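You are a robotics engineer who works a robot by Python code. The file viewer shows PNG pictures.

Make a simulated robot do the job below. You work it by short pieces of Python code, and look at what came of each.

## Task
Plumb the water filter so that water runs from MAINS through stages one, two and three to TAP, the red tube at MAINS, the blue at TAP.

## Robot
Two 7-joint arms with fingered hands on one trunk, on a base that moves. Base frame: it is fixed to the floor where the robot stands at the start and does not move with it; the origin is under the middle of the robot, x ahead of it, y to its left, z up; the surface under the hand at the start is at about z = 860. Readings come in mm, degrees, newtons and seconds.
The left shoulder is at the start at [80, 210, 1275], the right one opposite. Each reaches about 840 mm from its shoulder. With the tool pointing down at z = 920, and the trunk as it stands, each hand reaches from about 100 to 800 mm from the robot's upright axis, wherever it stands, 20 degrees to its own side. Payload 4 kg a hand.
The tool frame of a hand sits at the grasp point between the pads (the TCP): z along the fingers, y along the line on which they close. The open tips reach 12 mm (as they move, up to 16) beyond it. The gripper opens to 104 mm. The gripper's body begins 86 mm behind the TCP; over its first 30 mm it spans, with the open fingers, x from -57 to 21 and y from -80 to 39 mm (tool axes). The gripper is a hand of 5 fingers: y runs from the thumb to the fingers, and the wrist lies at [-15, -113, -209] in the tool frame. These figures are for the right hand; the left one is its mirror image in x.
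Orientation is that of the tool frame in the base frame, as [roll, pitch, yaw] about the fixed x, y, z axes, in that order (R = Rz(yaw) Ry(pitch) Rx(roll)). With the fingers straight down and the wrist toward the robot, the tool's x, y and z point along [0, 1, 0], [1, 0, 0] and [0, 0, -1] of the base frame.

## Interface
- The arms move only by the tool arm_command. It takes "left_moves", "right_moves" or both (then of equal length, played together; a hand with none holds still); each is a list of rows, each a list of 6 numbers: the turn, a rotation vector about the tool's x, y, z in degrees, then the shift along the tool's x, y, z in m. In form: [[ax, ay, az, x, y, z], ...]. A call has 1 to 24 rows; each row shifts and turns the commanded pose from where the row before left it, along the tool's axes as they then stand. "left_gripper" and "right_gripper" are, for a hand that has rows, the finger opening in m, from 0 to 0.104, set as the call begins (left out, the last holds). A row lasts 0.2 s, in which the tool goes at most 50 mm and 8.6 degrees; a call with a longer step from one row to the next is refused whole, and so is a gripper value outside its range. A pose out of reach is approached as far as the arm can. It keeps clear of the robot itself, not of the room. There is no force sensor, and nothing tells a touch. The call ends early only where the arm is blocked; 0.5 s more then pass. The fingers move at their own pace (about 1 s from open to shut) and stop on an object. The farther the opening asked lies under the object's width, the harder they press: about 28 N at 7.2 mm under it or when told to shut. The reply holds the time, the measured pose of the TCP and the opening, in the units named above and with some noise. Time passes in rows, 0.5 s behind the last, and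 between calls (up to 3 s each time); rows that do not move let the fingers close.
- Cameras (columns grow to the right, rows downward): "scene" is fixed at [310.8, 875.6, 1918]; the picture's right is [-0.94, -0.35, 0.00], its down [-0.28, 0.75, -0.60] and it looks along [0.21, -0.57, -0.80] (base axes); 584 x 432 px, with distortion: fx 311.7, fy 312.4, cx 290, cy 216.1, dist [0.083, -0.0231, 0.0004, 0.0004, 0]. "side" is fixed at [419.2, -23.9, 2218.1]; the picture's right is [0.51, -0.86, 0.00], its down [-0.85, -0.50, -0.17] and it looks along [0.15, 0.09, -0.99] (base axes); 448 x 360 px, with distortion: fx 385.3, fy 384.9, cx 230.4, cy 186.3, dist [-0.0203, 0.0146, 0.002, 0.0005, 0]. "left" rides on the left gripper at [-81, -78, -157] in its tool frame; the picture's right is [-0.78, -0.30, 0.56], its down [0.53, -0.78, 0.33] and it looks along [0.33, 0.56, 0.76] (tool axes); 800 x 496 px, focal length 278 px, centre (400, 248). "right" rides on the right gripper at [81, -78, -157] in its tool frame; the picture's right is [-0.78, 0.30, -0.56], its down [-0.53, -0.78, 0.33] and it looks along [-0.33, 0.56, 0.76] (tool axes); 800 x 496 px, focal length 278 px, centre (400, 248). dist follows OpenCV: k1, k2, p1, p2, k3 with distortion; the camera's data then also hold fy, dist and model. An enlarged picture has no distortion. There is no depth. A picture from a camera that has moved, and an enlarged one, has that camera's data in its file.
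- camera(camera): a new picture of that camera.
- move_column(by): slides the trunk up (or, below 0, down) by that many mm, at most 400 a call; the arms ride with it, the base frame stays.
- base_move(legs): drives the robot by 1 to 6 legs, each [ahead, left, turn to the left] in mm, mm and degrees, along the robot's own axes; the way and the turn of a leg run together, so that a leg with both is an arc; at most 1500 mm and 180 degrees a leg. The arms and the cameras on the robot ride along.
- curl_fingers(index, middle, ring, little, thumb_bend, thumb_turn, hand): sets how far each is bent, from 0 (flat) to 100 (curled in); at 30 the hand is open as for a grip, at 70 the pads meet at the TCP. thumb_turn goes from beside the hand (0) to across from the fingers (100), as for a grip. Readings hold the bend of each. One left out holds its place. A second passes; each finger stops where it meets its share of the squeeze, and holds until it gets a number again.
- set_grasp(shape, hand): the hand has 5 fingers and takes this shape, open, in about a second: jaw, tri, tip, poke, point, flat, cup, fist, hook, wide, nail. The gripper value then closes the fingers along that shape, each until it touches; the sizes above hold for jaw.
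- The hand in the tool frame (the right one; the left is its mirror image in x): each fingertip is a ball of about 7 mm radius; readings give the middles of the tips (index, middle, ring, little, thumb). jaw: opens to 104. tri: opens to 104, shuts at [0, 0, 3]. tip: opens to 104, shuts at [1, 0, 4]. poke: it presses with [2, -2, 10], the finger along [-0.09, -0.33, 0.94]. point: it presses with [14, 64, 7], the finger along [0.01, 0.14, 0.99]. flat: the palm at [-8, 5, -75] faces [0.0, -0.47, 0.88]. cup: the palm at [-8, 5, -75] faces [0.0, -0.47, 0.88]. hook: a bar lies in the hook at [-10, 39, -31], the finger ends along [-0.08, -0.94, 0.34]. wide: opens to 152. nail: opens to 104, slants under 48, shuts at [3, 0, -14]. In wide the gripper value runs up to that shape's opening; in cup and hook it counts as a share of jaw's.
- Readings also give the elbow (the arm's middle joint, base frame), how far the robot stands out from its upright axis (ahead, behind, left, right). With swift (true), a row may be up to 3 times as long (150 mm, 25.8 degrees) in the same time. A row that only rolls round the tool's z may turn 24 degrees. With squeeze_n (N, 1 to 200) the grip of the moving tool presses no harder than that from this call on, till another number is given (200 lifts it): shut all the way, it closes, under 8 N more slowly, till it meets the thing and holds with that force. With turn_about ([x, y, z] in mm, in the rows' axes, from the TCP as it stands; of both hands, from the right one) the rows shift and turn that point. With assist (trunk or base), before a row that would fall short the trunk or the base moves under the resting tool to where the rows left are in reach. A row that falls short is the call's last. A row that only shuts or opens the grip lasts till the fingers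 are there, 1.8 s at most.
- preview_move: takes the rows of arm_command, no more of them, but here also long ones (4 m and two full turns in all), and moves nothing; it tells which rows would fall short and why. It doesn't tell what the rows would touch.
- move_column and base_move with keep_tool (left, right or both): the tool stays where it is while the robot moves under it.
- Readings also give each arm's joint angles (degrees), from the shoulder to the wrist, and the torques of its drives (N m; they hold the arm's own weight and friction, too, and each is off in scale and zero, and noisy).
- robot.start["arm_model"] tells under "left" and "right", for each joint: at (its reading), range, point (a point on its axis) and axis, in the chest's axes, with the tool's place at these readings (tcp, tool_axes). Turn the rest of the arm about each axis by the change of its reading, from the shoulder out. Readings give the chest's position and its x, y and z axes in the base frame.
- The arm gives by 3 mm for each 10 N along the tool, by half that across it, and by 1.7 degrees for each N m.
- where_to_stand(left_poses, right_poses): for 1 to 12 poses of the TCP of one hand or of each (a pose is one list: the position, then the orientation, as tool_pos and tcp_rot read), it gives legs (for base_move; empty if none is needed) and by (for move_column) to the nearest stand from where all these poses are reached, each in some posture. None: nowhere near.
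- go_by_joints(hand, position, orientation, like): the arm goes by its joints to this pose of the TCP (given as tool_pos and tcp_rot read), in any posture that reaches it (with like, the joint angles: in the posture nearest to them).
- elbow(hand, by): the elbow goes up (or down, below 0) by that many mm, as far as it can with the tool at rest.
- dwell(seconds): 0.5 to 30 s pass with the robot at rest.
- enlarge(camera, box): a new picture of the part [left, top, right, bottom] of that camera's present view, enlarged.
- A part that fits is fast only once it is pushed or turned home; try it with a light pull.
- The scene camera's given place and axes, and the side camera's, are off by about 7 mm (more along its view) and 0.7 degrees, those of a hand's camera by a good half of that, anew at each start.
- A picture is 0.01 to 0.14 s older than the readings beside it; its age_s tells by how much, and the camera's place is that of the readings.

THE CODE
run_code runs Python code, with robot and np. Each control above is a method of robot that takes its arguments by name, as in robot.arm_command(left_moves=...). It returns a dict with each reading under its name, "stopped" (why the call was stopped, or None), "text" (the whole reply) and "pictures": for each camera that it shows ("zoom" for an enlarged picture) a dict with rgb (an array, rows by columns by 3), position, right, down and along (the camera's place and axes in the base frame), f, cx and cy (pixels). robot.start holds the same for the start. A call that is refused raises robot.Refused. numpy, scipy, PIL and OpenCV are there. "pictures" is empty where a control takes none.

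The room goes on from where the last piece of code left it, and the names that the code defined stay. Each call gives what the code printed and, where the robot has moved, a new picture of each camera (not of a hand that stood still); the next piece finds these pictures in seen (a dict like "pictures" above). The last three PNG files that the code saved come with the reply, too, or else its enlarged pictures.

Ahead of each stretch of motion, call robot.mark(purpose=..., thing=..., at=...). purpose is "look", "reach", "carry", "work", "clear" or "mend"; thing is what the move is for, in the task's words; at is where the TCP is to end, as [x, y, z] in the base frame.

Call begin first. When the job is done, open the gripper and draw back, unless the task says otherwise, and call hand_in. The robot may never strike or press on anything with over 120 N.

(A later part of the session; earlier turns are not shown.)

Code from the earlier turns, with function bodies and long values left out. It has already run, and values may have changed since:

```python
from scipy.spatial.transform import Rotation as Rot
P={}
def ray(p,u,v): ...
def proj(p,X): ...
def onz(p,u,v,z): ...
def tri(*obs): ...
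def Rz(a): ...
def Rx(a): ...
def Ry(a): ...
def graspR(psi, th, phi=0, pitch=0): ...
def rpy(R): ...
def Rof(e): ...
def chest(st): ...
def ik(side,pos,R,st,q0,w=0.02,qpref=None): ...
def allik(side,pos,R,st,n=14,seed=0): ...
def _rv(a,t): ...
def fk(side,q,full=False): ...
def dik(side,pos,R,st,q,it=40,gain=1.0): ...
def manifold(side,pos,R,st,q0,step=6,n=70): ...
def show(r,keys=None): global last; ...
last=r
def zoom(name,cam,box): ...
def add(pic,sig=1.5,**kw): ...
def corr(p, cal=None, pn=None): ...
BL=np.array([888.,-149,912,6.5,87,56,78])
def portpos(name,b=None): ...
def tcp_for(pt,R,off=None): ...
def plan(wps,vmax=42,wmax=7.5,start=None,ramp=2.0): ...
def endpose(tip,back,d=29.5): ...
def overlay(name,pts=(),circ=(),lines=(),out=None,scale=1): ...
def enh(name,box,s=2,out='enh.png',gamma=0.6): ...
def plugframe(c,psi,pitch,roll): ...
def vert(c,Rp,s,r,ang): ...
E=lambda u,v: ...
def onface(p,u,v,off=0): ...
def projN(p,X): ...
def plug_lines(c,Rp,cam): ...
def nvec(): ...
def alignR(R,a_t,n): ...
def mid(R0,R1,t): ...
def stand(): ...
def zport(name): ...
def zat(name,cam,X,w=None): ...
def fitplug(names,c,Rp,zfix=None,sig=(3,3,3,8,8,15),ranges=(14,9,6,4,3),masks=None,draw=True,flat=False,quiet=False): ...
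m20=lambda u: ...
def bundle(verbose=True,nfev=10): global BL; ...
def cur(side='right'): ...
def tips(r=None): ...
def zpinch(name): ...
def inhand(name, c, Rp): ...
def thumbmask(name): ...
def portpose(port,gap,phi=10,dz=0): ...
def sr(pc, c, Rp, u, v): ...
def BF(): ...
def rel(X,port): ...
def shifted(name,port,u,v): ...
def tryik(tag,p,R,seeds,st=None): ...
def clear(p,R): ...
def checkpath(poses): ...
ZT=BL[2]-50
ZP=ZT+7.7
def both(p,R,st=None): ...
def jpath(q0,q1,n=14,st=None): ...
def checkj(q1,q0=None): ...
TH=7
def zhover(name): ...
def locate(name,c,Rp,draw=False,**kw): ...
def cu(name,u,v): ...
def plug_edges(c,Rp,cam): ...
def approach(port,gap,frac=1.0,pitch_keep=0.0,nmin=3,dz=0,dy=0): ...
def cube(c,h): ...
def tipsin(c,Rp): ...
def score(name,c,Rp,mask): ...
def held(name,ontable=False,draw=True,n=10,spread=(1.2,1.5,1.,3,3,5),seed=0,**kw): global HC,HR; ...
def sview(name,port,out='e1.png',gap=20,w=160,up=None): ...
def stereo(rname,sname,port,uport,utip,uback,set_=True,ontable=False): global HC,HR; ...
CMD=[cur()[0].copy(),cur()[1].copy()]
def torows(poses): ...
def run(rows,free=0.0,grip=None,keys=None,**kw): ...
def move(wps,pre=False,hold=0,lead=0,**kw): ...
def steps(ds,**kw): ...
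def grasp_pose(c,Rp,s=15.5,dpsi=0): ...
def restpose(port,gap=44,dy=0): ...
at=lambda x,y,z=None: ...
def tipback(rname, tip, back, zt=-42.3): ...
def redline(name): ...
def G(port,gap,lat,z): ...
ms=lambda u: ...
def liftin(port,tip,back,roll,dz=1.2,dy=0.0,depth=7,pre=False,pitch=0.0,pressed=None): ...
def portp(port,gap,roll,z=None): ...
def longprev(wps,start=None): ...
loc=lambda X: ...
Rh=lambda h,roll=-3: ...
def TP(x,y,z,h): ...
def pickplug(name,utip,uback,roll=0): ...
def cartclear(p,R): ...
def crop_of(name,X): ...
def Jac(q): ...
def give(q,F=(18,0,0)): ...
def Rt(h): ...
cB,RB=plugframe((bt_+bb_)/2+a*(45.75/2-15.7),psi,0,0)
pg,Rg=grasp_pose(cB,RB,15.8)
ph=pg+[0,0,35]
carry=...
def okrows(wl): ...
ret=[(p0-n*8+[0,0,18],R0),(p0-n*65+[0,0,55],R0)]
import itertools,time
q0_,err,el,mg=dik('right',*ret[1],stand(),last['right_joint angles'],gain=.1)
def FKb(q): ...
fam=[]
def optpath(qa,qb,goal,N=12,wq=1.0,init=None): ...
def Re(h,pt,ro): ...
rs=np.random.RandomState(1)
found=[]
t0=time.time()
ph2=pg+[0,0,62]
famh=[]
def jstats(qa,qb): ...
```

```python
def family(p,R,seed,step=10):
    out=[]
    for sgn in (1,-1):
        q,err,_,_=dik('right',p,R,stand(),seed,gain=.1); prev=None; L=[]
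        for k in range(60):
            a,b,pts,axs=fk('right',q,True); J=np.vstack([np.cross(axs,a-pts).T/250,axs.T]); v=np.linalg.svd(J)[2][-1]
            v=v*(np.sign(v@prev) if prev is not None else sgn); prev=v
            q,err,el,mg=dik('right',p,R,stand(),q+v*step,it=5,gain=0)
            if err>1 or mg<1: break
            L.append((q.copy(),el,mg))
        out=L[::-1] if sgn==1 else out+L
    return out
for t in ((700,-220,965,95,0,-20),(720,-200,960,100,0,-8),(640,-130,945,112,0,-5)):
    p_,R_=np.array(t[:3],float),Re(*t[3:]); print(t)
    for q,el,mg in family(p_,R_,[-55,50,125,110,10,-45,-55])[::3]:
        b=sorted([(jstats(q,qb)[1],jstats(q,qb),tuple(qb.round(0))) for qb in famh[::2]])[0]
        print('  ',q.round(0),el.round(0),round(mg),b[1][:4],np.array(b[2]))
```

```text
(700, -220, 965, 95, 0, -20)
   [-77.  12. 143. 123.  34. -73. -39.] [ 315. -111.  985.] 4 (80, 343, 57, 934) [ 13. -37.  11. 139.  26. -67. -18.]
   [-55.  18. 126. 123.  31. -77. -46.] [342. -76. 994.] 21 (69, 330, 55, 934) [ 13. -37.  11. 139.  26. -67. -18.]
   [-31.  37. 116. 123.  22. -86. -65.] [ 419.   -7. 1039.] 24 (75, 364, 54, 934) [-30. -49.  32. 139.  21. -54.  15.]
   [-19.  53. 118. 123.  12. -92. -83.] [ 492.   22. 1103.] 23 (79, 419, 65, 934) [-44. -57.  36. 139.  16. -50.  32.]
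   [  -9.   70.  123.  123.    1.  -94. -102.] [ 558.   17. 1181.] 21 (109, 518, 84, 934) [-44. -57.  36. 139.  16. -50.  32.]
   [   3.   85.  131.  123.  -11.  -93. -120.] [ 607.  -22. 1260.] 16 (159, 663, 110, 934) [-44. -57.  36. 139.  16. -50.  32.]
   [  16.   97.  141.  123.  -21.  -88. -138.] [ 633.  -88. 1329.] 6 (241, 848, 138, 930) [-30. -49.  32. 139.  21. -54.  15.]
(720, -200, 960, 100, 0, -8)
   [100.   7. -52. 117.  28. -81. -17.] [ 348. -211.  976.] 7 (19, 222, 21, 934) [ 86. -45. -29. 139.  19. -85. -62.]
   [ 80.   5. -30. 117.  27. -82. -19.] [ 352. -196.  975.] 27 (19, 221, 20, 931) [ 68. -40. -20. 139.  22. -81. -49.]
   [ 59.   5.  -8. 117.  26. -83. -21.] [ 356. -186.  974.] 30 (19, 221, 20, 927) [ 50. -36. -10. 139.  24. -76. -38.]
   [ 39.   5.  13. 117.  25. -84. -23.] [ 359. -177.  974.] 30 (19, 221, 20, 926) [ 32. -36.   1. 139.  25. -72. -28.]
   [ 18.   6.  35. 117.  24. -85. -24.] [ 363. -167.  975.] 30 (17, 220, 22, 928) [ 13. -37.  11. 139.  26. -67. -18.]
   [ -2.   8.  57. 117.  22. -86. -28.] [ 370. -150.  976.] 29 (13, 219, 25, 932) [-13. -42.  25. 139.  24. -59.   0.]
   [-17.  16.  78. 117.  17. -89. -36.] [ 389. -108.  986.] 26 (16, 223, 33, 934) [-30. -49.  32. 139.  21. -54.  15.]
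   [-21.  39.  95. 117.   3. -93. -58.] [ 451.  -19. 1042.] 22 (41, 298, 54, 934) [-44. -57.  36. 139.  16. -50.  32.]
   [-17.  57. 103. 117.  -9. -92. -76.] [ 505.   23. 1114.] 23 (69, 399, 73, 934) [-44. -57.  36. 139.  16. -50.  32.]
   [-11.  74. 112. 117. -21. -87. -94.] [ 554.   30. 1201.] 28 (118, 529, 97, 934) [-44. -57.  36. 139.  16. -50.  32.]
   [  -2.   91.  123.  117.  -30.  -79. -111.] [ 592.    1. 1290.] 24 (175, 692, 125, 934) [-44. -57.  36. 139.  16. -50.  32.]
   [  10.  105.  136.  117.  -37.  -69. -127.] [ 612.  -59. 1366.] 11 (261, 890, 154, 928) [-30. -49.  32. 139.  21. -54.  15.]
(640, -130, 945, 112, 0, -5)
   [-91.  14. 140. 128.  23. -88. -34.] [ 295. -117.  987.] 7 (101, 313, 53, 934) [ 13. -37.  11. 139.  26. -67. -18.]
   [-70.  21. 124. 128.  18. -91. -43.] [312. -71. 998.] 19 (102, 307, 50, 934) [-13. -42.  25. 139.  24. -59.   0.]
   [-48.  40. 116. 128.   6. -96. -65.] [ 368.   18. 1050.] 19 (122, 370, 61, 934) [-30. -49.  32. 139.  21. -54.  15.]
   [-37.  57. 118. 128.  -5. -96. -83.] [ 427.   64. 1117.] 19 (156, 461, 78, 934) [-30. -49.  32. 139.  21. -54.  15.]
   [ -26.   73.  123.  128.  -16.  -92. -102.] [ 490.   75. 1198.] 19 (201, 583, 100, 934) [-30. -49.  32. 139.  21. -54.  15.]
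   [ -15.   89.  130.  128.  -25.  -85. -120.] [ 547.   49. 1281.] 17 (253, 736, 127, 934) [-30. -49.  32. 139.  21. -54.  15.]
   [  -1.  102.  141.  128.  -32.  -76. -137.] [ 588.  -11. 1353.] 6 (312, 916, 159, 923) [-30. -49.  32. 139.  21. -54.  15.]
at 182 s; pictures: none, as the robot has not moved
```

```python
wps=ret+[(np.array([780.,-320,968]),Re(30,0,-31)),(np.array([745.,-250,966]),Re(68,0,-20)),(np.array([720.,-200,962]),Re(100,0,-8))]
poses=move(wps,pre=True,lead=2,wmax=8.3,vmax=46); checkpath(poses)
print(okrows(wps+[(np.array([600.,-60,930]),Re(119,0,-3))]))
_,poses=plan(carry[1:],start=carry[0],vmax=40,wmax=8)
for seed in ([-30,-49,24,128,16,-42,14],[-12,-44,20,128,22,-46,-2]):
    q=np.array(seed,float); print()
    for i,(p,R) in enumerate(poses):
        q,err,el,mg=dik('right',p,R,stand(),q,it=8,gain=.1)
        if i%2==0 or i==len(poses)-1: print(p.round(0),q.round(0),round(err,1),el.round(0),round(mg))
```

```text
21 rows; every row is in reach
clearance [np.float64(9.7), np.float64(12.4), np.float64(30.2), np.float64(50.8), np.float64(49.3), np.float64(62.3), np.float64(89.6), np.float64(109.1), np.float64(121.5), np.float64(128.2), np.float64(132.4), np.float64(135.8), np.float64(138.8), np.float64(141.6), np.float64(144.2), np.float64(145.7), np.float64(147.4), np.float64(149.0), np.float64(147.2), np.float64(146.6)] (np.float64(9.7), ('block', 8))
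every row is in reach

[537. -86. 872.] [-27. -49.  24. 128.  16. -42.  15.] 0.0 [ 225. -382. 1091.] 17
[545. -87. 873.] [-19. -45.  19. 129.   7. -45.  20.] 0.0 [ 206. -353. 1076.] 18
[562. -91. 876.] [ -6. -39.   8. 129.  -9. -52.  33.] 0.0 [ 190. -305. 1054.] 18
[580. -98. 877.] [  3. -33.  -2. 127. -24. -60.  47.] 0.0 [ 194. -269. 1035.] 20
[ 598. -125.  877.] [  9. -29.  -5. 125. -31. -68.  58.] 0.0 [ 205. -245. 1021.] 22
[ 620. -160.  877.] [ 14. -22.  -6. 122. -35. -76.  66.] 0.0 [ 229. -223. 1004.] 25
[ 651. -200.  883.] [ 19. -12.  -4. 117. -36. -85.  70.] 0.0 [ 274. -200.  985.] 30
[ 699. -217.  891.] [ 21.   4.  -4. 105. -39. -96.  78.] 0.0 [ 352. -183.  974.] 19
[ 772. -194.  893.] [  18.   22.   -3.   84.  -40. -102.   90.] 0.0 [ 444. -160.  989.] 13
[ 845. -190.  873.] [ 19.  35.  -1.  62. -40. -95.  96.] 0.0 [ 504. -146. 1018.] 20
[ 886. -185.  915.] [ 18.  45.  -1.  53. -41. -95.  94.] 0.0 [ 546. -135. 1049.] 20
[ 896. -184.  915.] [ 18.  47.  -0.  50. -42. -94.  95.] 0.0 [ 554. -132. 1056.] 21

[537. -86. 872.] [-12. -44.  19. 128.  22. -46.  -2.] 0.0 [ 187. -330. 1073.] 19
[545. -87. 873.] [ -4. -42.  13. 129.  12. -47.   5.] 0.0 [ 176. -305. 1065.] 18
[562. -91. 876.] [  9. -38.   0. 129.  -6. -51.  21.] 0.0 [ 166. -260. 1052.] 18
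[580. -98. 877.] [ 20. -34. -11. 127. -23. -56.  37.] 0.0 [ 172. -225. 1038.] 20
[ 598. -125.  877.] [ 27. -30. -16. 125. -32. -63.  50.] 0.0 [ 186. -202. 1025.] 22
[ 620. -160.  877.] [ 33. -23. -19. 122. -37. -72.  60.] 0.0 [ 216. -186. 1007.] 25
[ 651. -200.  883.] [ 38. -13. -20. 117. -38. -82.  67.] 0.0 [ 269. -179.  986.] 30
[ 699. -217.  891.] [ 39.   4. -22. 105. -38. -97.  79.] 0.0 [ 353. -189.  974.] 18
[ 772. -194.  893.] [  33.   23.  -22.   84.  -33. -105.   94.] 0.0 [ 453. -190.  992.] 10
[ 845. -190.  873.] [ 29.  36. -20.  62. -30. -98. 101.] 0.0 [ 514. -179. 1021.] 17
[ 886. -185.  915.] [ 27.  46. -18.  53. -29. -99.  99.] 0.0 [ 555. -168. 1053.] 16
[ 896. -184.  915.] [ 26.  48. -17.  50. -29. -97.  99.] 0.0 [ 563. -165. 1060.] 18
at 182 s; pictures: scene, side
```

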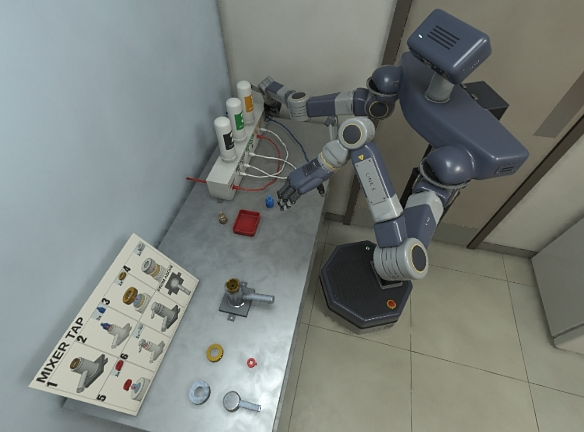

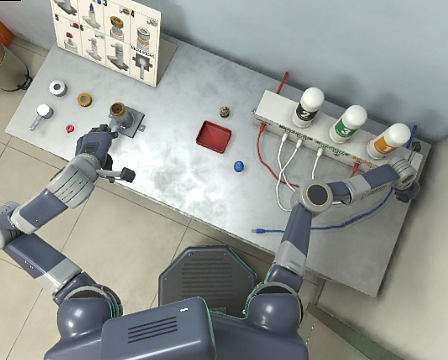

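```python
robot.mark(purpose='reach',thing='blue tube, free plug',at=[float(x) for x in pg])
move(wps,lead=2,wmax=8.3,vmax=46,grip=30,free=0.7)
print(last['right_elbow'])
q=np.array(last['right_joint angles'])
for b in sorted([(jstats(q,qb)[1],jstats(q,qb),tuple(qb.round(0))) for qb in famh])[:8]: print(b[1],np.array(b[2]))
```

```text
t 188.3
stopped None
right_tool_pos [719.8, -200.1, 962.1]
right_opening 31.7
right_fingertips [[8.5, 22.6, 3.9], [-8.2, 22.9, 5.0], [-25.0, -6.8, -56.5], [-35.9, -8.6, -61.9], [0.6, -23.3, 2.6]]
right_joint angles [-2.4, 90.3, 121.9, 117.3, -29.8, -80.2, -110.3]
right_joint torques [0.65, 9.18, -2.38, 0.93, 0.78, -0.42, 0.12]
rows 21 meas-cmd (block axes) [-0.2 -0.1  0.1] [-0.03 -0.04  0.12]
[587.6, 0.7, 1287.2]
(171, 681, 123, 934, np.float64(149.0), 975) [-44. -57.  36. 139.  16. -50.  32.]
(179, 682, 122, 934, np.float64(143.4), 975) [-37. -53.  34. 139.  18. -52.  23.]
(188, 685, 121, 934, np.float64(136.8), 975) [-30. -49.  32. 139.  21. -54.  15.]
(200, 693, 120, 934, np.float64(129.3), 975) [-22. -45.  29. 139.  23. -57.   7.]
(212, 704, 120, 934, np.float64(120.8), 975) [-13. -42.  25. 139.  24. -59.   0.]
(241, 734, 123, 934, np.float64(101.5), 975) [  4. -38.  16. 139.  25. -65. -12.]
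(257, 753, 125, 934, np.float64(91.2), 975) [ 13. -37.  11. 139.  26. -67. -18.]
(274, 773, 127, 934, np.float64(80.7), 975) [ 23. -36.   6. 139.  26. -69. -23.]
at 188 s; pictures: scene, right, side
```

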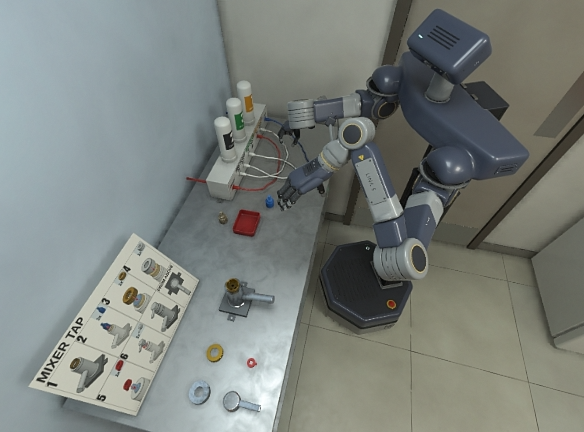

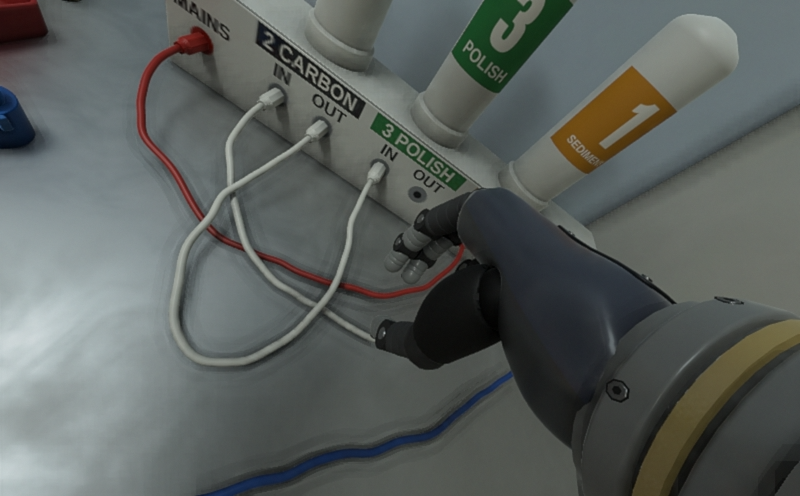

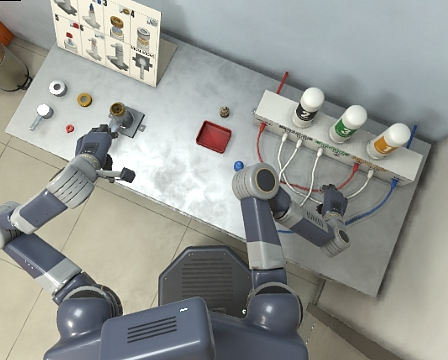

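```python
r=robot.elbow(hand='right',by=-305); show(r)
e=cur()[0]-CMD[0]; print(e)
wps=[(np.array([600.,-125,935]),Re(113,0,-4)),(ph,Rg)]
move(wps,pre=True)
longprev(wps+carry)
q=np.array(last['right_joint angles'])
for b in sorted([(jstats(q,qb)[1],jstats(q,qb),tuple(qb.round(0))) for qb in famh])[:5]: print(b[1],np.array(b[2]))
```

```text
t 190.7
stopped None
right_tool_pos [720.8, -200.1, 960.9]
right_tcp_rot [171.9, -6.9, 100.9]
right_opening 31.7
right_joint angles [-17.0, 16.5, 77.6, 117.1, 17.3, -89.4, -35.9]
right_elbow [388.7, -109.3, 986.7]
[ 0.94 -0.03 -1.17]
8 rows; every row is in reach
every row is in reach
(17, 222, 33, 934, np.float64(149.2), 975) [-30. -49.  32. 139.  21. -54.  15.]
(12, 223, 33, 934, np.float64(149.2), 975) [-22. -45.  29. 139.  23. -57.   7.]
(20, 223, 33, 934, np.float64(149.2), 975) [-37. -53.  34. 139.  18. -52.  23.]
(8, 224, 34, 934, np.float64(149.2), 975) [-13. -42.  25. 139.  24. -59.   0.]
(23, 224, 33, 934, np.float64(149.2), 975) [-44. -57.  36. 139.  16. -50.  32.]
at 191 s; pictures: scene, side
```

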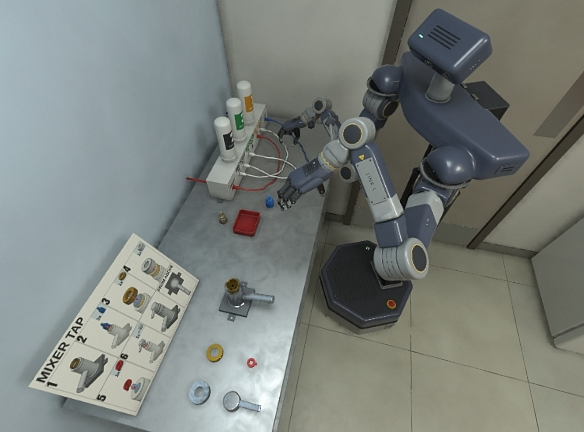

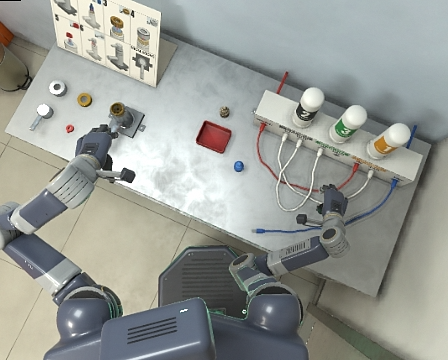

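```python
CMD[0]=CMD[0]+0.5*e
move(wps,free=0.7)
print(last['right_elbow'])
zhover('r85')
cB2,RB2=locate('r85',cB,RB,ranges=(22,14,9,6,4,3),draw=True)
zat('s22','side',np.array([740,-230,ZP]),w=130)
```

```text
t 193.1
stopped None
right_tool_pos [539.3, -86.9, 906.0]
right_opening 31.7
right_fingertips [[8.5, 22.6, 3.9], [-8.2, 22.9, 5.0], [-25.0, -6.8, -56.5], [-35.9, -8.6, -61.9], [0.6, -23.3, 2.6]]
right_joint angles [-13.4, -44.6, 22.5, 134.8, 22.1, -51.8, 0.6]
right_joint torques [-0.09, -2.28, 1.36, 4.79, 0.29, 0.53, 0.04]
rows 8 meas-cmd (block axes) [ 2.2 -0.8 -0.6] [ 0.01 -0.51 -0.31]
[188.3, -338.3, 1077.1]
['r85'] front [529.1  -72.04 867.5 ] yaw/pitch/roll [118.64  -0.02   1.23] inl 66 / 132 sd [0.07 0.12 0.1  0.6  0.2  3.4 ]
at 193 s; pictures: scene, right, side, r85.png, o_r85.png, s22.png
```

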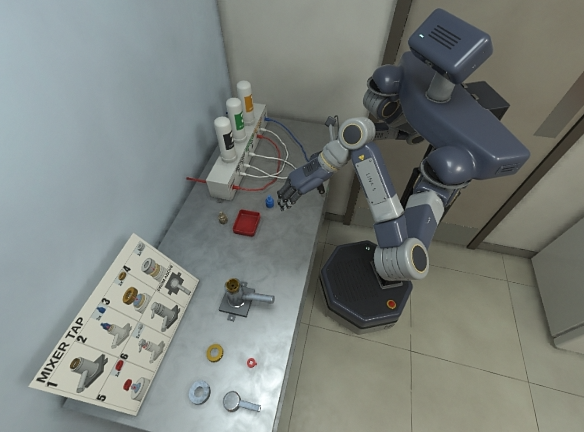

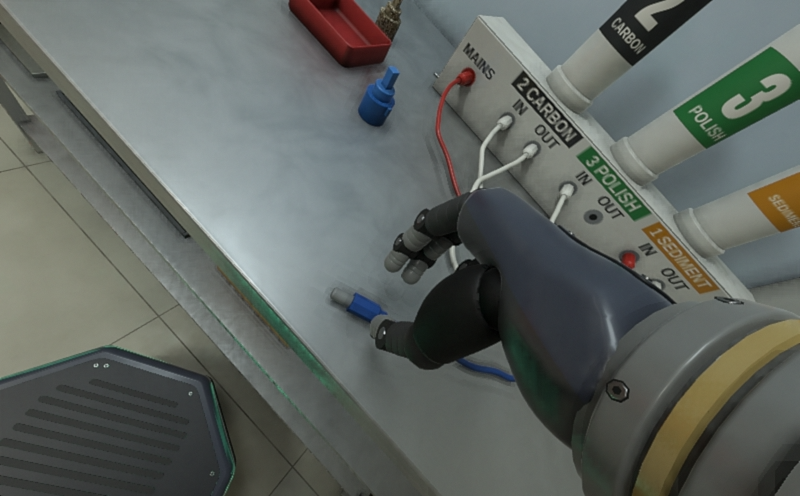

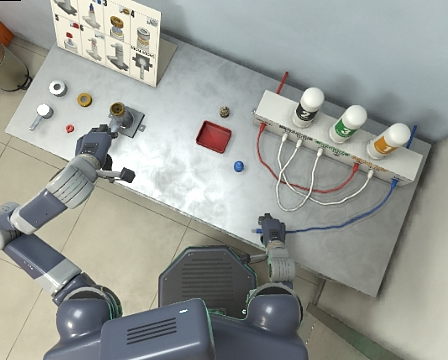

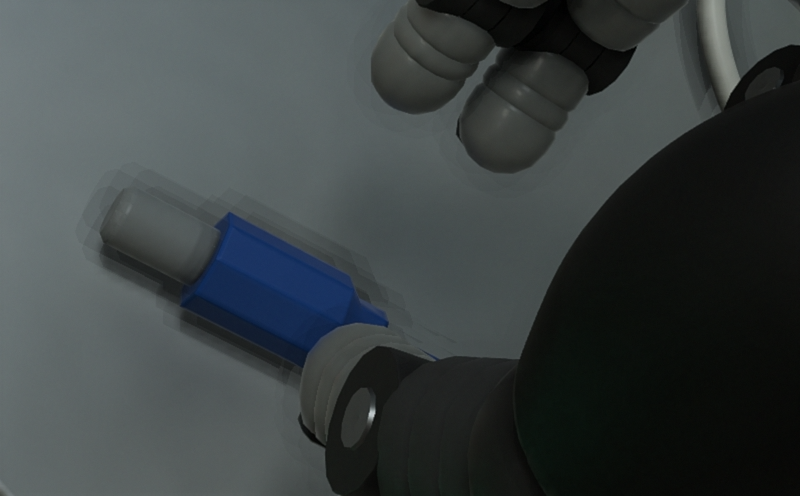

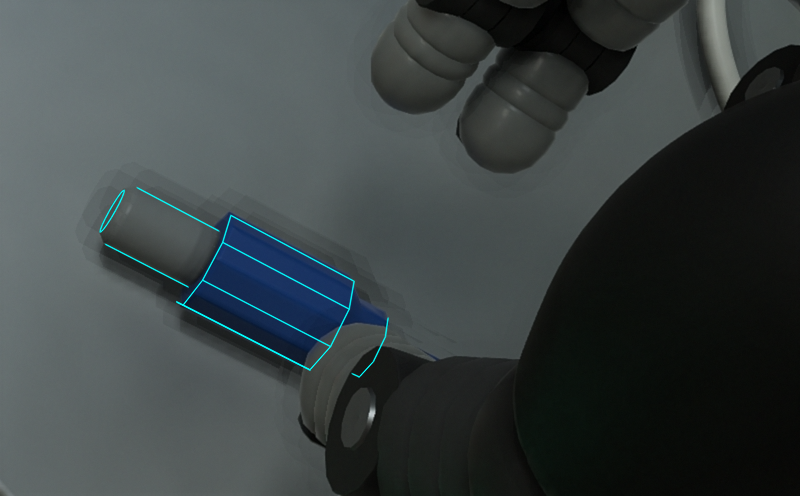

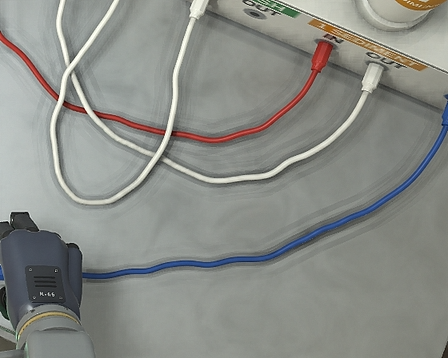

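```python
cB,RB=cB2,RB2
pg,Rg=grasp_pose(cB,RB,15.3); print(pg)
move([(pg+[0,0,10],Rg),(pg,Rg)],vmax=14,ramp=1.5)
zpinch('r86')
c2,R2=locate('r86',cB,RB,draw=True)
print(tipsin(c2,R2))
```

```text
[536.47 -85.86 871.58]
t 194.3
stopped None
right_tool_pos [534.6, -86.6, 874.4]
right_opening 31.5
right_fingertips [[8.5, 22.6, 3.9], [-8.2, 22.9, 5.0], [-25.0, -6.8, -56.5], [-35.9, -8.6, -61.9], [-1.1, -22.8, 3.1]]
right_joint angles [-12.8, -44.9, 19.2, 128.9, 20.3, -45.8, -0.1]
right_joint torques [0.34, -1.93, 0.87, 4.0, 0.11, 0.23, 0.1]
rows 4 meas-cmd (block axes) [-1.9 -0.5  2.8] [-0.39  0.19  0.33]
['r86'] front [528.77 -70.84 867.49] yaw/pitch/roll [119.29  -0.01  -8.05] inl 82 / 133 sd [0.06 0.08 0.1  0.35 0.19 2.26]
[array([ -7.8, -20.1,   5.1]), array([-24.3, -20.5,   2.1]), array([-17.2,  25.3,   2.6])]
at 194 s; pictures: scene, right, side, r86.png, o_r86.png
```

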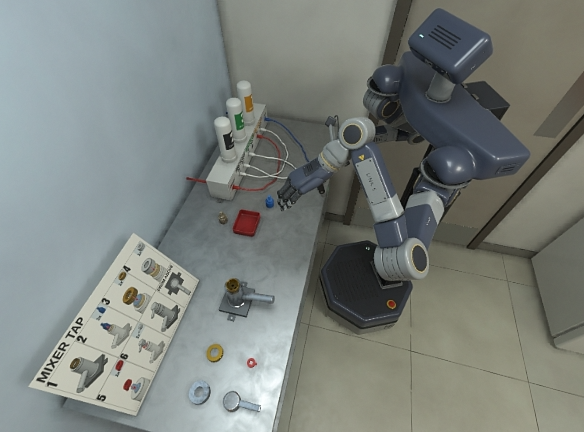

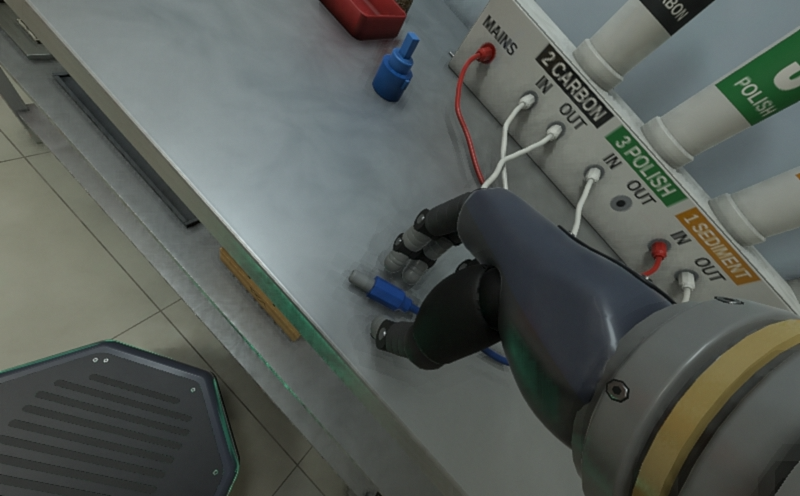

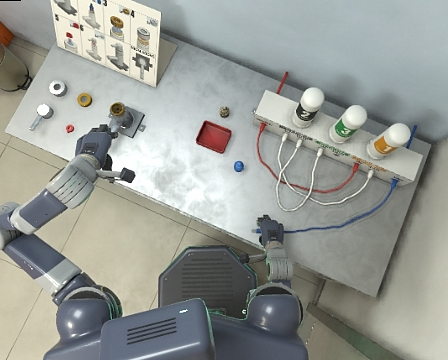

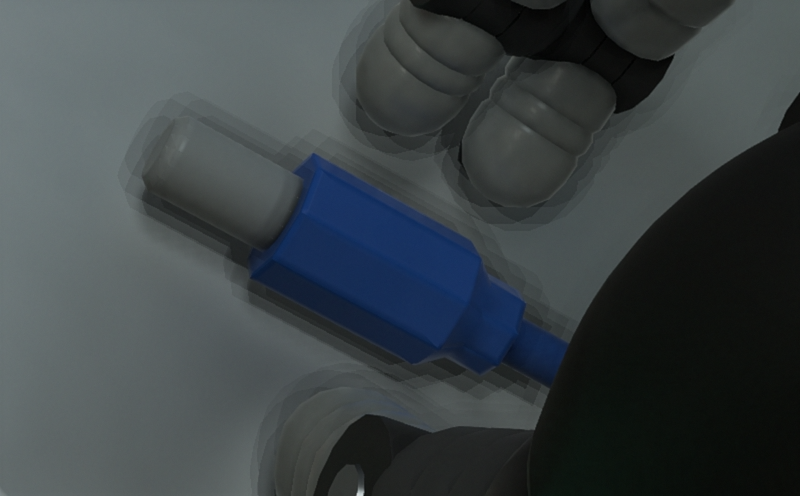

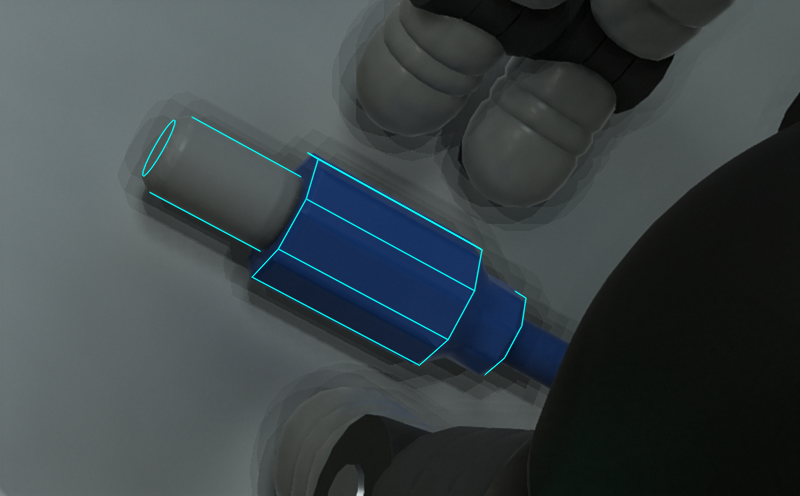

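```python
steps([(0,0,0)]*5,grip=0,squeeze_n=10)
zpinch('r87')
p,R=cur(); HC=np.array([16.3,-3.5,6.5]); HR=R.T@Rz(120.5)@Rx(-15)
c,Rp=held('r87',ontable=True,n=14,spread=(.8,1,.5,2,2,12))
ps=corr(P['s22'])
for nm,pts in dict(white2=[(180,40,35),(175,100,20),(162,150,10),(130,190,4),(95,203,4),(65,192,4)],white1=[(175,165,4),(215,181,4),(260,176,4),(300,157,8),(345,125,25)],red=[(175,134,4),(215,139,4),(260,130,8),(300,100,30)],blue=[(90,275,4),(180,264,4),(270,257,4),(330,228,4),(400,188,20)]).items():
    print(nm,[rel(onz(ps,u,v,ZT+z),'3OUT')[:2].round(0) for u,v,z in pts])
print(rel(p,'3OUT'))
```

```text
t 196.6
stopped None
right_tool_pos [534.7, -86.4, 874.3]
right_opening 8.6
right_fingertips [[8.6, 11.5, 4.0], [-8.9, 9.8, 3.5], [-25.1, -7.3, -63.1], [-35.7, -6.8, -67.8], [0.0, -15.2, 2.8]]
right_joint angles [-12.8, -44.8, 19.1, 128.8, 20.3, -45.8, 0.0]
right_joint torques [0.29, -1.88, 1.1, 4.1, 0.06, 0.3, 0.06]
rows 5 meas-cmd (block axes) [-1.8 -0.3  2.7] [-0.17  0.17  0.41]
['r87'] front [524.98 -71.71 870.74] yaw/pitch/roll [119.87  -0.02 -24.35] inl 70 / 152 sd [0.23 0.1  0.9  0.35 0.27 1.49]
score 858 in hand [17.02 -1.53  5.58] [ 0.99 -0.01  0.12] tip [32.6  -1.75  7.47] fingers [array([ -8.7, -12.9,   1.2]), array([-26.1, -11. ,  -0.5]), array([-17. ,  13.9,   0.1])]
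white2 [array([-52.,  59.]), array([-110.,   38.]), array([-162.,   29.]), array([-214.,   43.]), array([-241.,   71.]), array([-243.,  104.])]
white1 [array([-170.,   10.]), array([-169.,  -35.]), array([-145.,  -76.]), array([-110., -106.]), array([ -64., -133.])]
red [array([-139.,   22.]), array([-127.,  -18.]), array([-100.,  -57.]), array([-60., -80.])]
blue [array([-312.,   48.]), array([-264.,  -33.]), array([-219., -116.]), array([-166., -162.]), array([-101., -210.])]
[-351.53  134.99  -35.65]
at 197 s; pictures: scene, right, side, r87.png, o_r87.png
```

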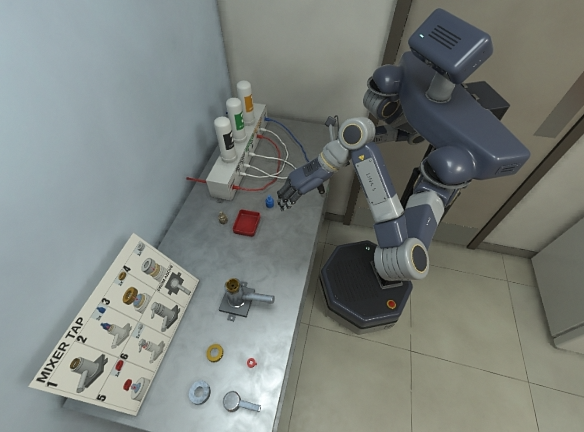

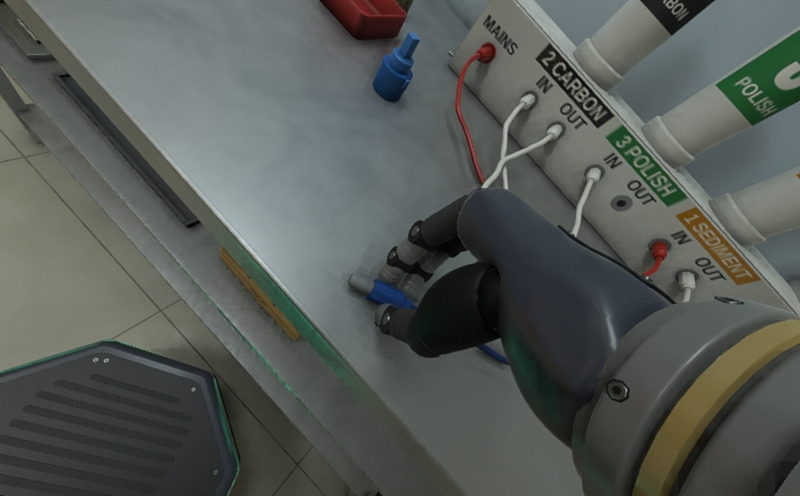

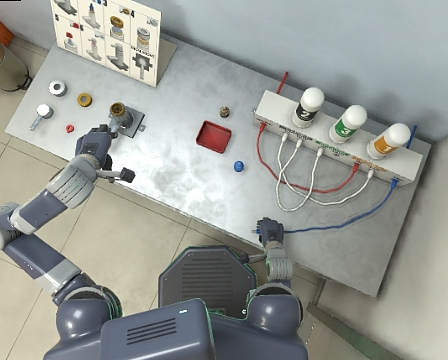

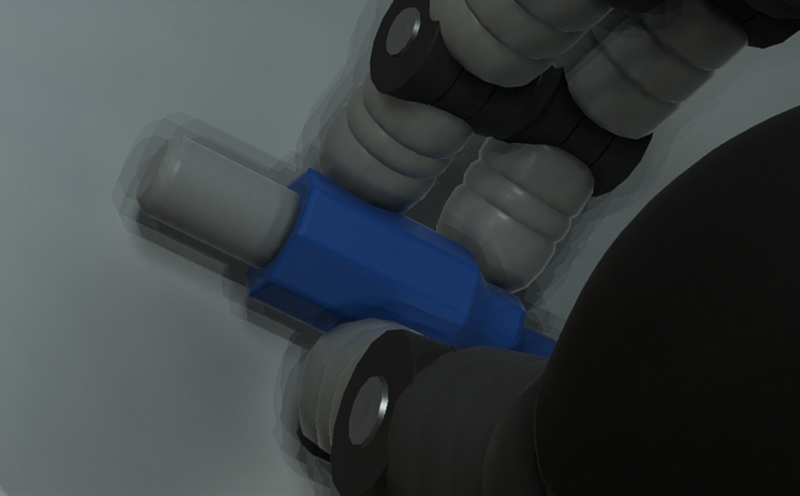

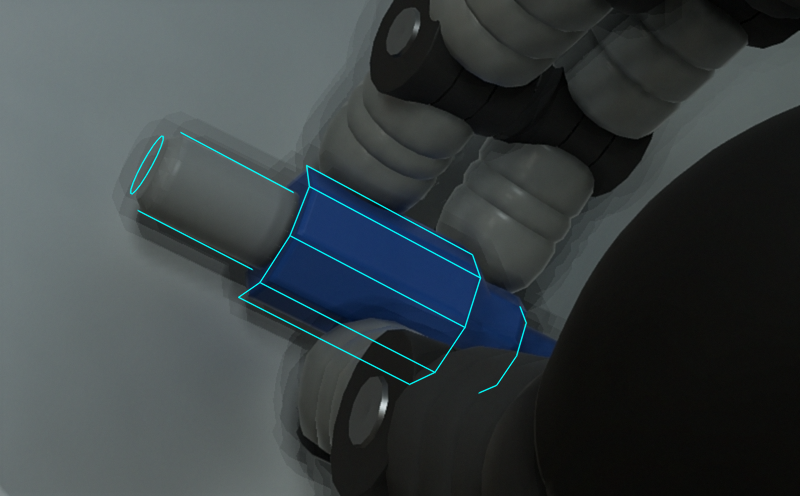

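```python
HC=np.array([16.4,-2.3,6.3]); p,R=cur(); HR=R.T@Rz(121.5)@Rx(-15)
p1,R1=restpose('3OUT',gap=29,dy=-3); R0=CMD[1].copy(); p0=CMD[0].copy(); print(p1)
h0=np.degrees(np.arctan2(R0[1,0],R0[0,0])); print(h0)
def Rt(h): return Rz(h-h0)@R0
wps=[(G('3OUT',325,120,ZT+20),Rt(92)),(G('3OUT',292,66,ZT+24),Rt(58)),(G('3OUT',250,8,ZT+30),Rt(30)),(G('3OUT',200,-12,ZT+38),Rt(13)),(G('3OUT',125,-9,ZT+36),R1),(G('3OUT',82,-5,ZT+20),R1),(p1,R1)]
poses=move(wps,pre=True,vmax=38,wmax=8.3,ramp=1.5); checkpath(poses)
longprev(wps+[portp('3OUT',0,-4),portp('3OUT',-28,-4)])
```

```text
[ 838.91 -190.34  872.38]
119.01313974347661
18 rows; every row is in reach
clearance [np.float64(292.0), np.float64(291.5), np.float64(290.4), np.float64(289.9), np.float64(285.1), np.float64(278.0), np.float64(271.2), np.float64(264.6), np.float64(257.5), np.float64(249.8), np.float64(241.3), np.float64(230.7), np.float64(211.7), np.float64(178.7), np.float64(136.4), np.float64(94.3), np.float64(58.8), np.float64(34.2), np.float64(27.1)] (np.float64(27.1), ('can', 0))
every row is in reach
at 197 s; pictures: scene, side
```

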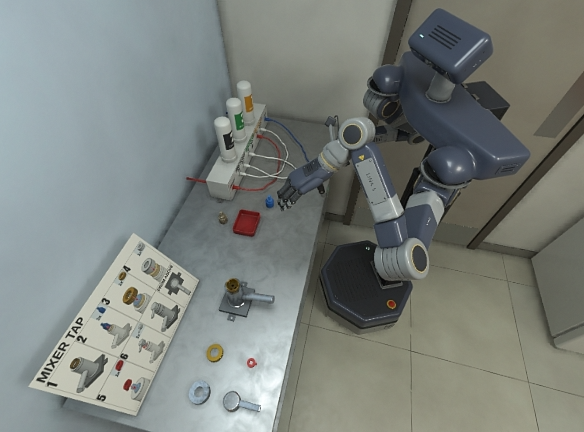

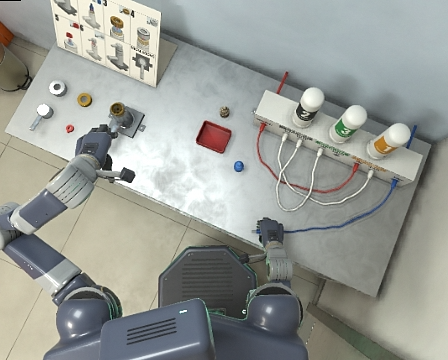

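```python
robot.mark(purpose='carry',thing='blue tube, free plug to stage 3 OUT',at=[float(x) for x in p1])
move(wps,vmax=38,wmax=8.3,ramp=1.5)
zpinch('r88')
c,Rp=held('r88',ontable=True,n=16,spread=(.8,1,.5,2,2,14))
print(sview('c62','3OUT',gap=40,up=30))
```

```text
t 200.7
stopped None
right_tool_pos [839.2, -188.8, 872.7]
right_opening 7.8
right_fingertips [[8.6, 11.5, 4.0], [-9.5, 10.5, 3.5], [-24.3, -5.1, -64.4], [-37.2, -4.6, -69.9], [-0.4, -14.1, 3.3]]
right_joint angles [27.2, 35.5, -17.0, 62.4, -30.9, -99.4, 101.7]
right_joint torques [-0.37, 9.68, 0.81, 3.49, -0.21, 0.26, 0.13]
rows 18 meas-cmd (block axes) [0.5 1.5 0.3] [0.03 0.29 0.05]
['r88'] front [ 855.35 -185.35  867.56] yaw/pitch/roll [  8.86  -0.   -20.04] inl 102 / 153 sd [0.17 0.09 0.57 0.24 0.22 0.83]
score 1251 in hand [15.67 -2.46  6.9 ] [ 0.99 -0.08  0.11] tip [31.22 -3.66  8.67] fingers [array([ -8.4, -13.2,   2.8]), array([-26.3, -10.9,   1.1]), array([-15.4,  12.9,   1.1])]
(218, 180, 5)
at 201 s; pictures: scene, right, side, o_r88.png, c62.png, e1.png
```

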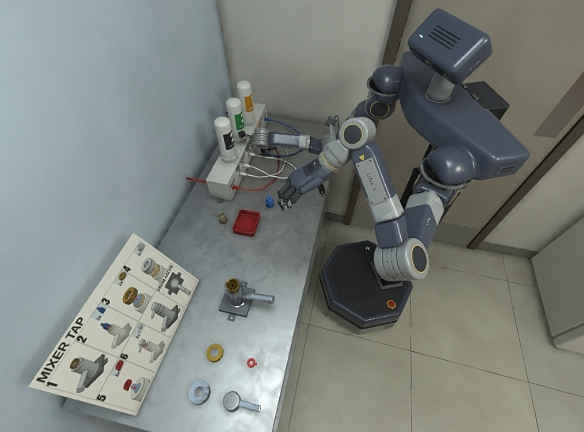

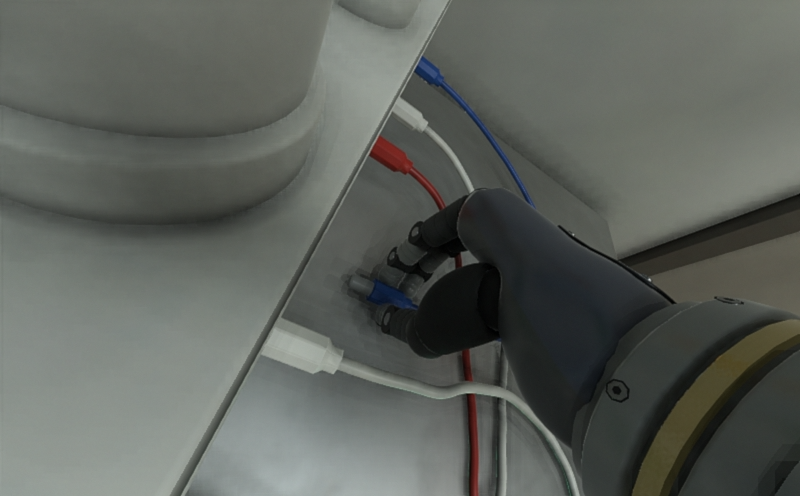

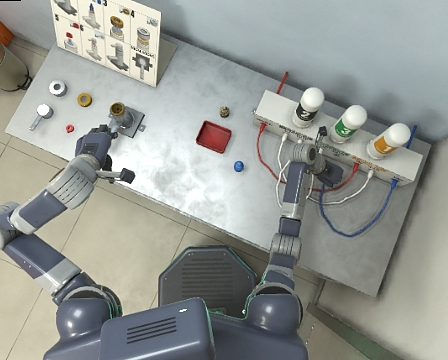

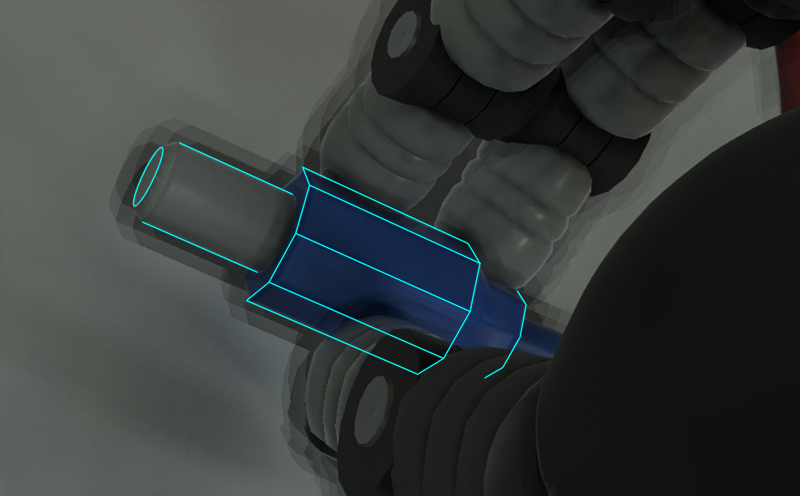

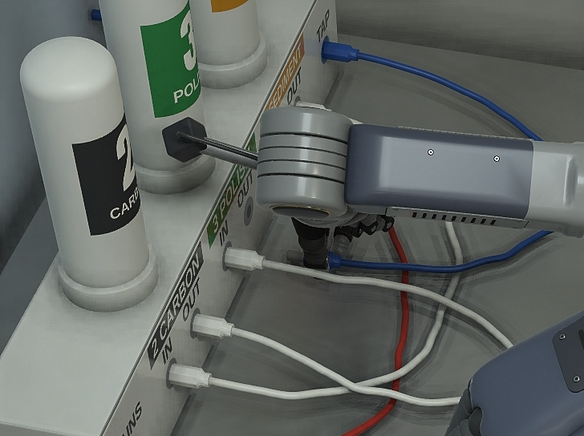

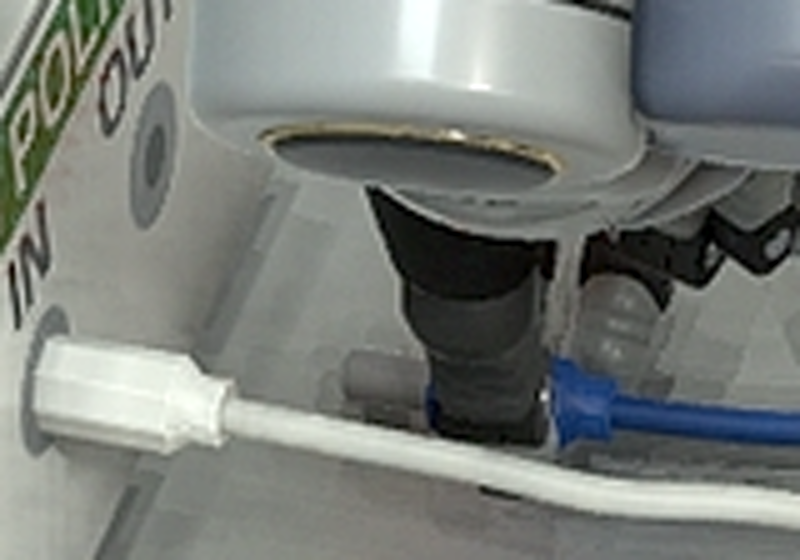

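```python
tm,bm,ts,bs=stereo('r88','c62','3OUT',(154,155),(343,374),(616,410),ontable=True)
tp,bk=tipback('r88',tm,bm,zt=-41.8); print(rel(tp,'3OUT'),rel(bk,'3OUT'))
psn=shifted('c62','3OUT',*cu('c62',154,155))
print('scene only',rel(onz(psn,*cu('c62',343,374),BL[2]-41.8),'3OUT'),rel(onz(psn,*cu('c62',616,410),BL[2]-41.8),'3OUT'))
poses=liftin('3OUT',tp,bk,-1,pre=True)
```

```text
['r88'] front [ 855.4  -185.17  867.76] yaw/pitch/roll [  8.51   0.02 -19.1 ] inl 106 / 153 sd [0.17 0.1  0.58 0.25 0.22 0.86]
score 1214 in hand [15.76 -2.61  6.69] [ 0.99 -0.07  0.11] tip [31.32 -3.72  8.46] fingers [array([ -8.4, -13.4,   2.6]), array([-26.3, -11.2,   0.9]), array([-15.6,  12.7,   0.9])]
c62 port residual [-0.19  0.02]
mono [-29.14  -0.71 -42.18] [-74.87  -2.06 -42.2 ]
stereo [-28.8    0.16 -40.54] [0.1, 0.1] [-74.81  -2.07 -41.35] [0.5, 0.5] len 46.1
[-29.07  -0.52 -41.79] [-74.69  -1.86 -41.81]
c62 port residual [-0.19  0.02]
scene only [-28.25  -1.11 -41.8 ] [-74.77  -3.14 -41.8 ]
yaw 1.7 tip [-29.07  -0.52 -41.79] press 0.3 act-cmd [0.5 1.5 0.3] min clear (np.float64(12.0), ('block', 8)) (np.float64(3.0), ('block', 8))
every row is in reach
at 201 s; pictures: scene, side
```

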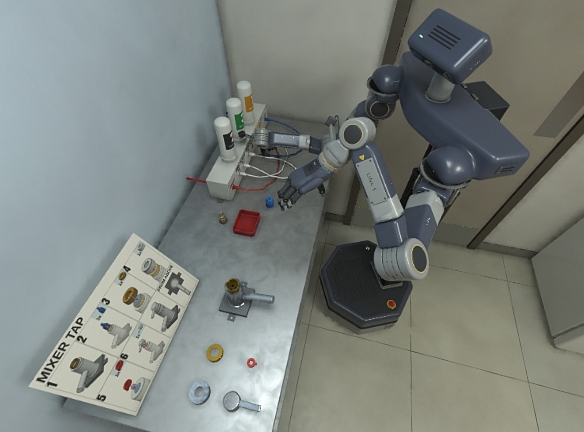

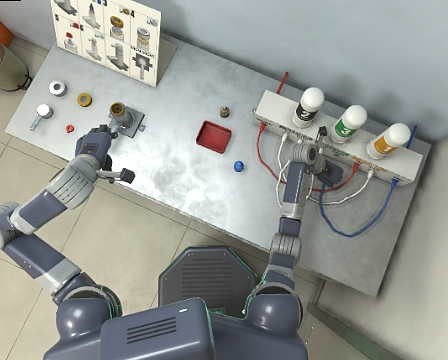

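```python
bk=bk+BF()@np.array([0,-.3,0])
robot.mark(purpose='work',thing='blue tube plug into stage 3 OUT',at=[float(x) for x in poses[-1][0]])
poses=liftin('3OUT',tp,bk,-1,dy=0.1,pressed=0.4)
print(sview('c63','3OUT'))
zpinch('r89')
```

```text
yaw 2.1 tip [-29.07  -0.52 -41.79] press 0.4 act-cmd [0.5 1.5 0.3] min clear (np.float64(12.2), ('block', 8)) (np.float64(3.2), ('block', 8))
t 203.0
stopped None
right_tool_pos [872.1, -182.7, 914.7]
right_opening 7.9
right_fingertips [[8.6, 11.5, 4.0], [-9.5, 10.5, 3.5], [-24.3, -5.1, -64.4], [-37.2, -4.6, -69.9], [-0.4, -14.1, 3.3]]
right_joint angles [24.9, 45.3, -15.5, 54.3, -30.6, -102.3, 101.3]
right_joint torques [-0.18, 13.07, 0.45, 4.75, -0.78, 0.56, 0.19]
rows 9 meas-cmd (block axes) [-1.9  1.8 -1.3] [0.26 0.65 0.32]
meas - plan [-2.6  0.3 -1. ]
(242, 162, 5)
at 203 s; pictures: scene, right, side, c63.png, e1.png, r89.png
```

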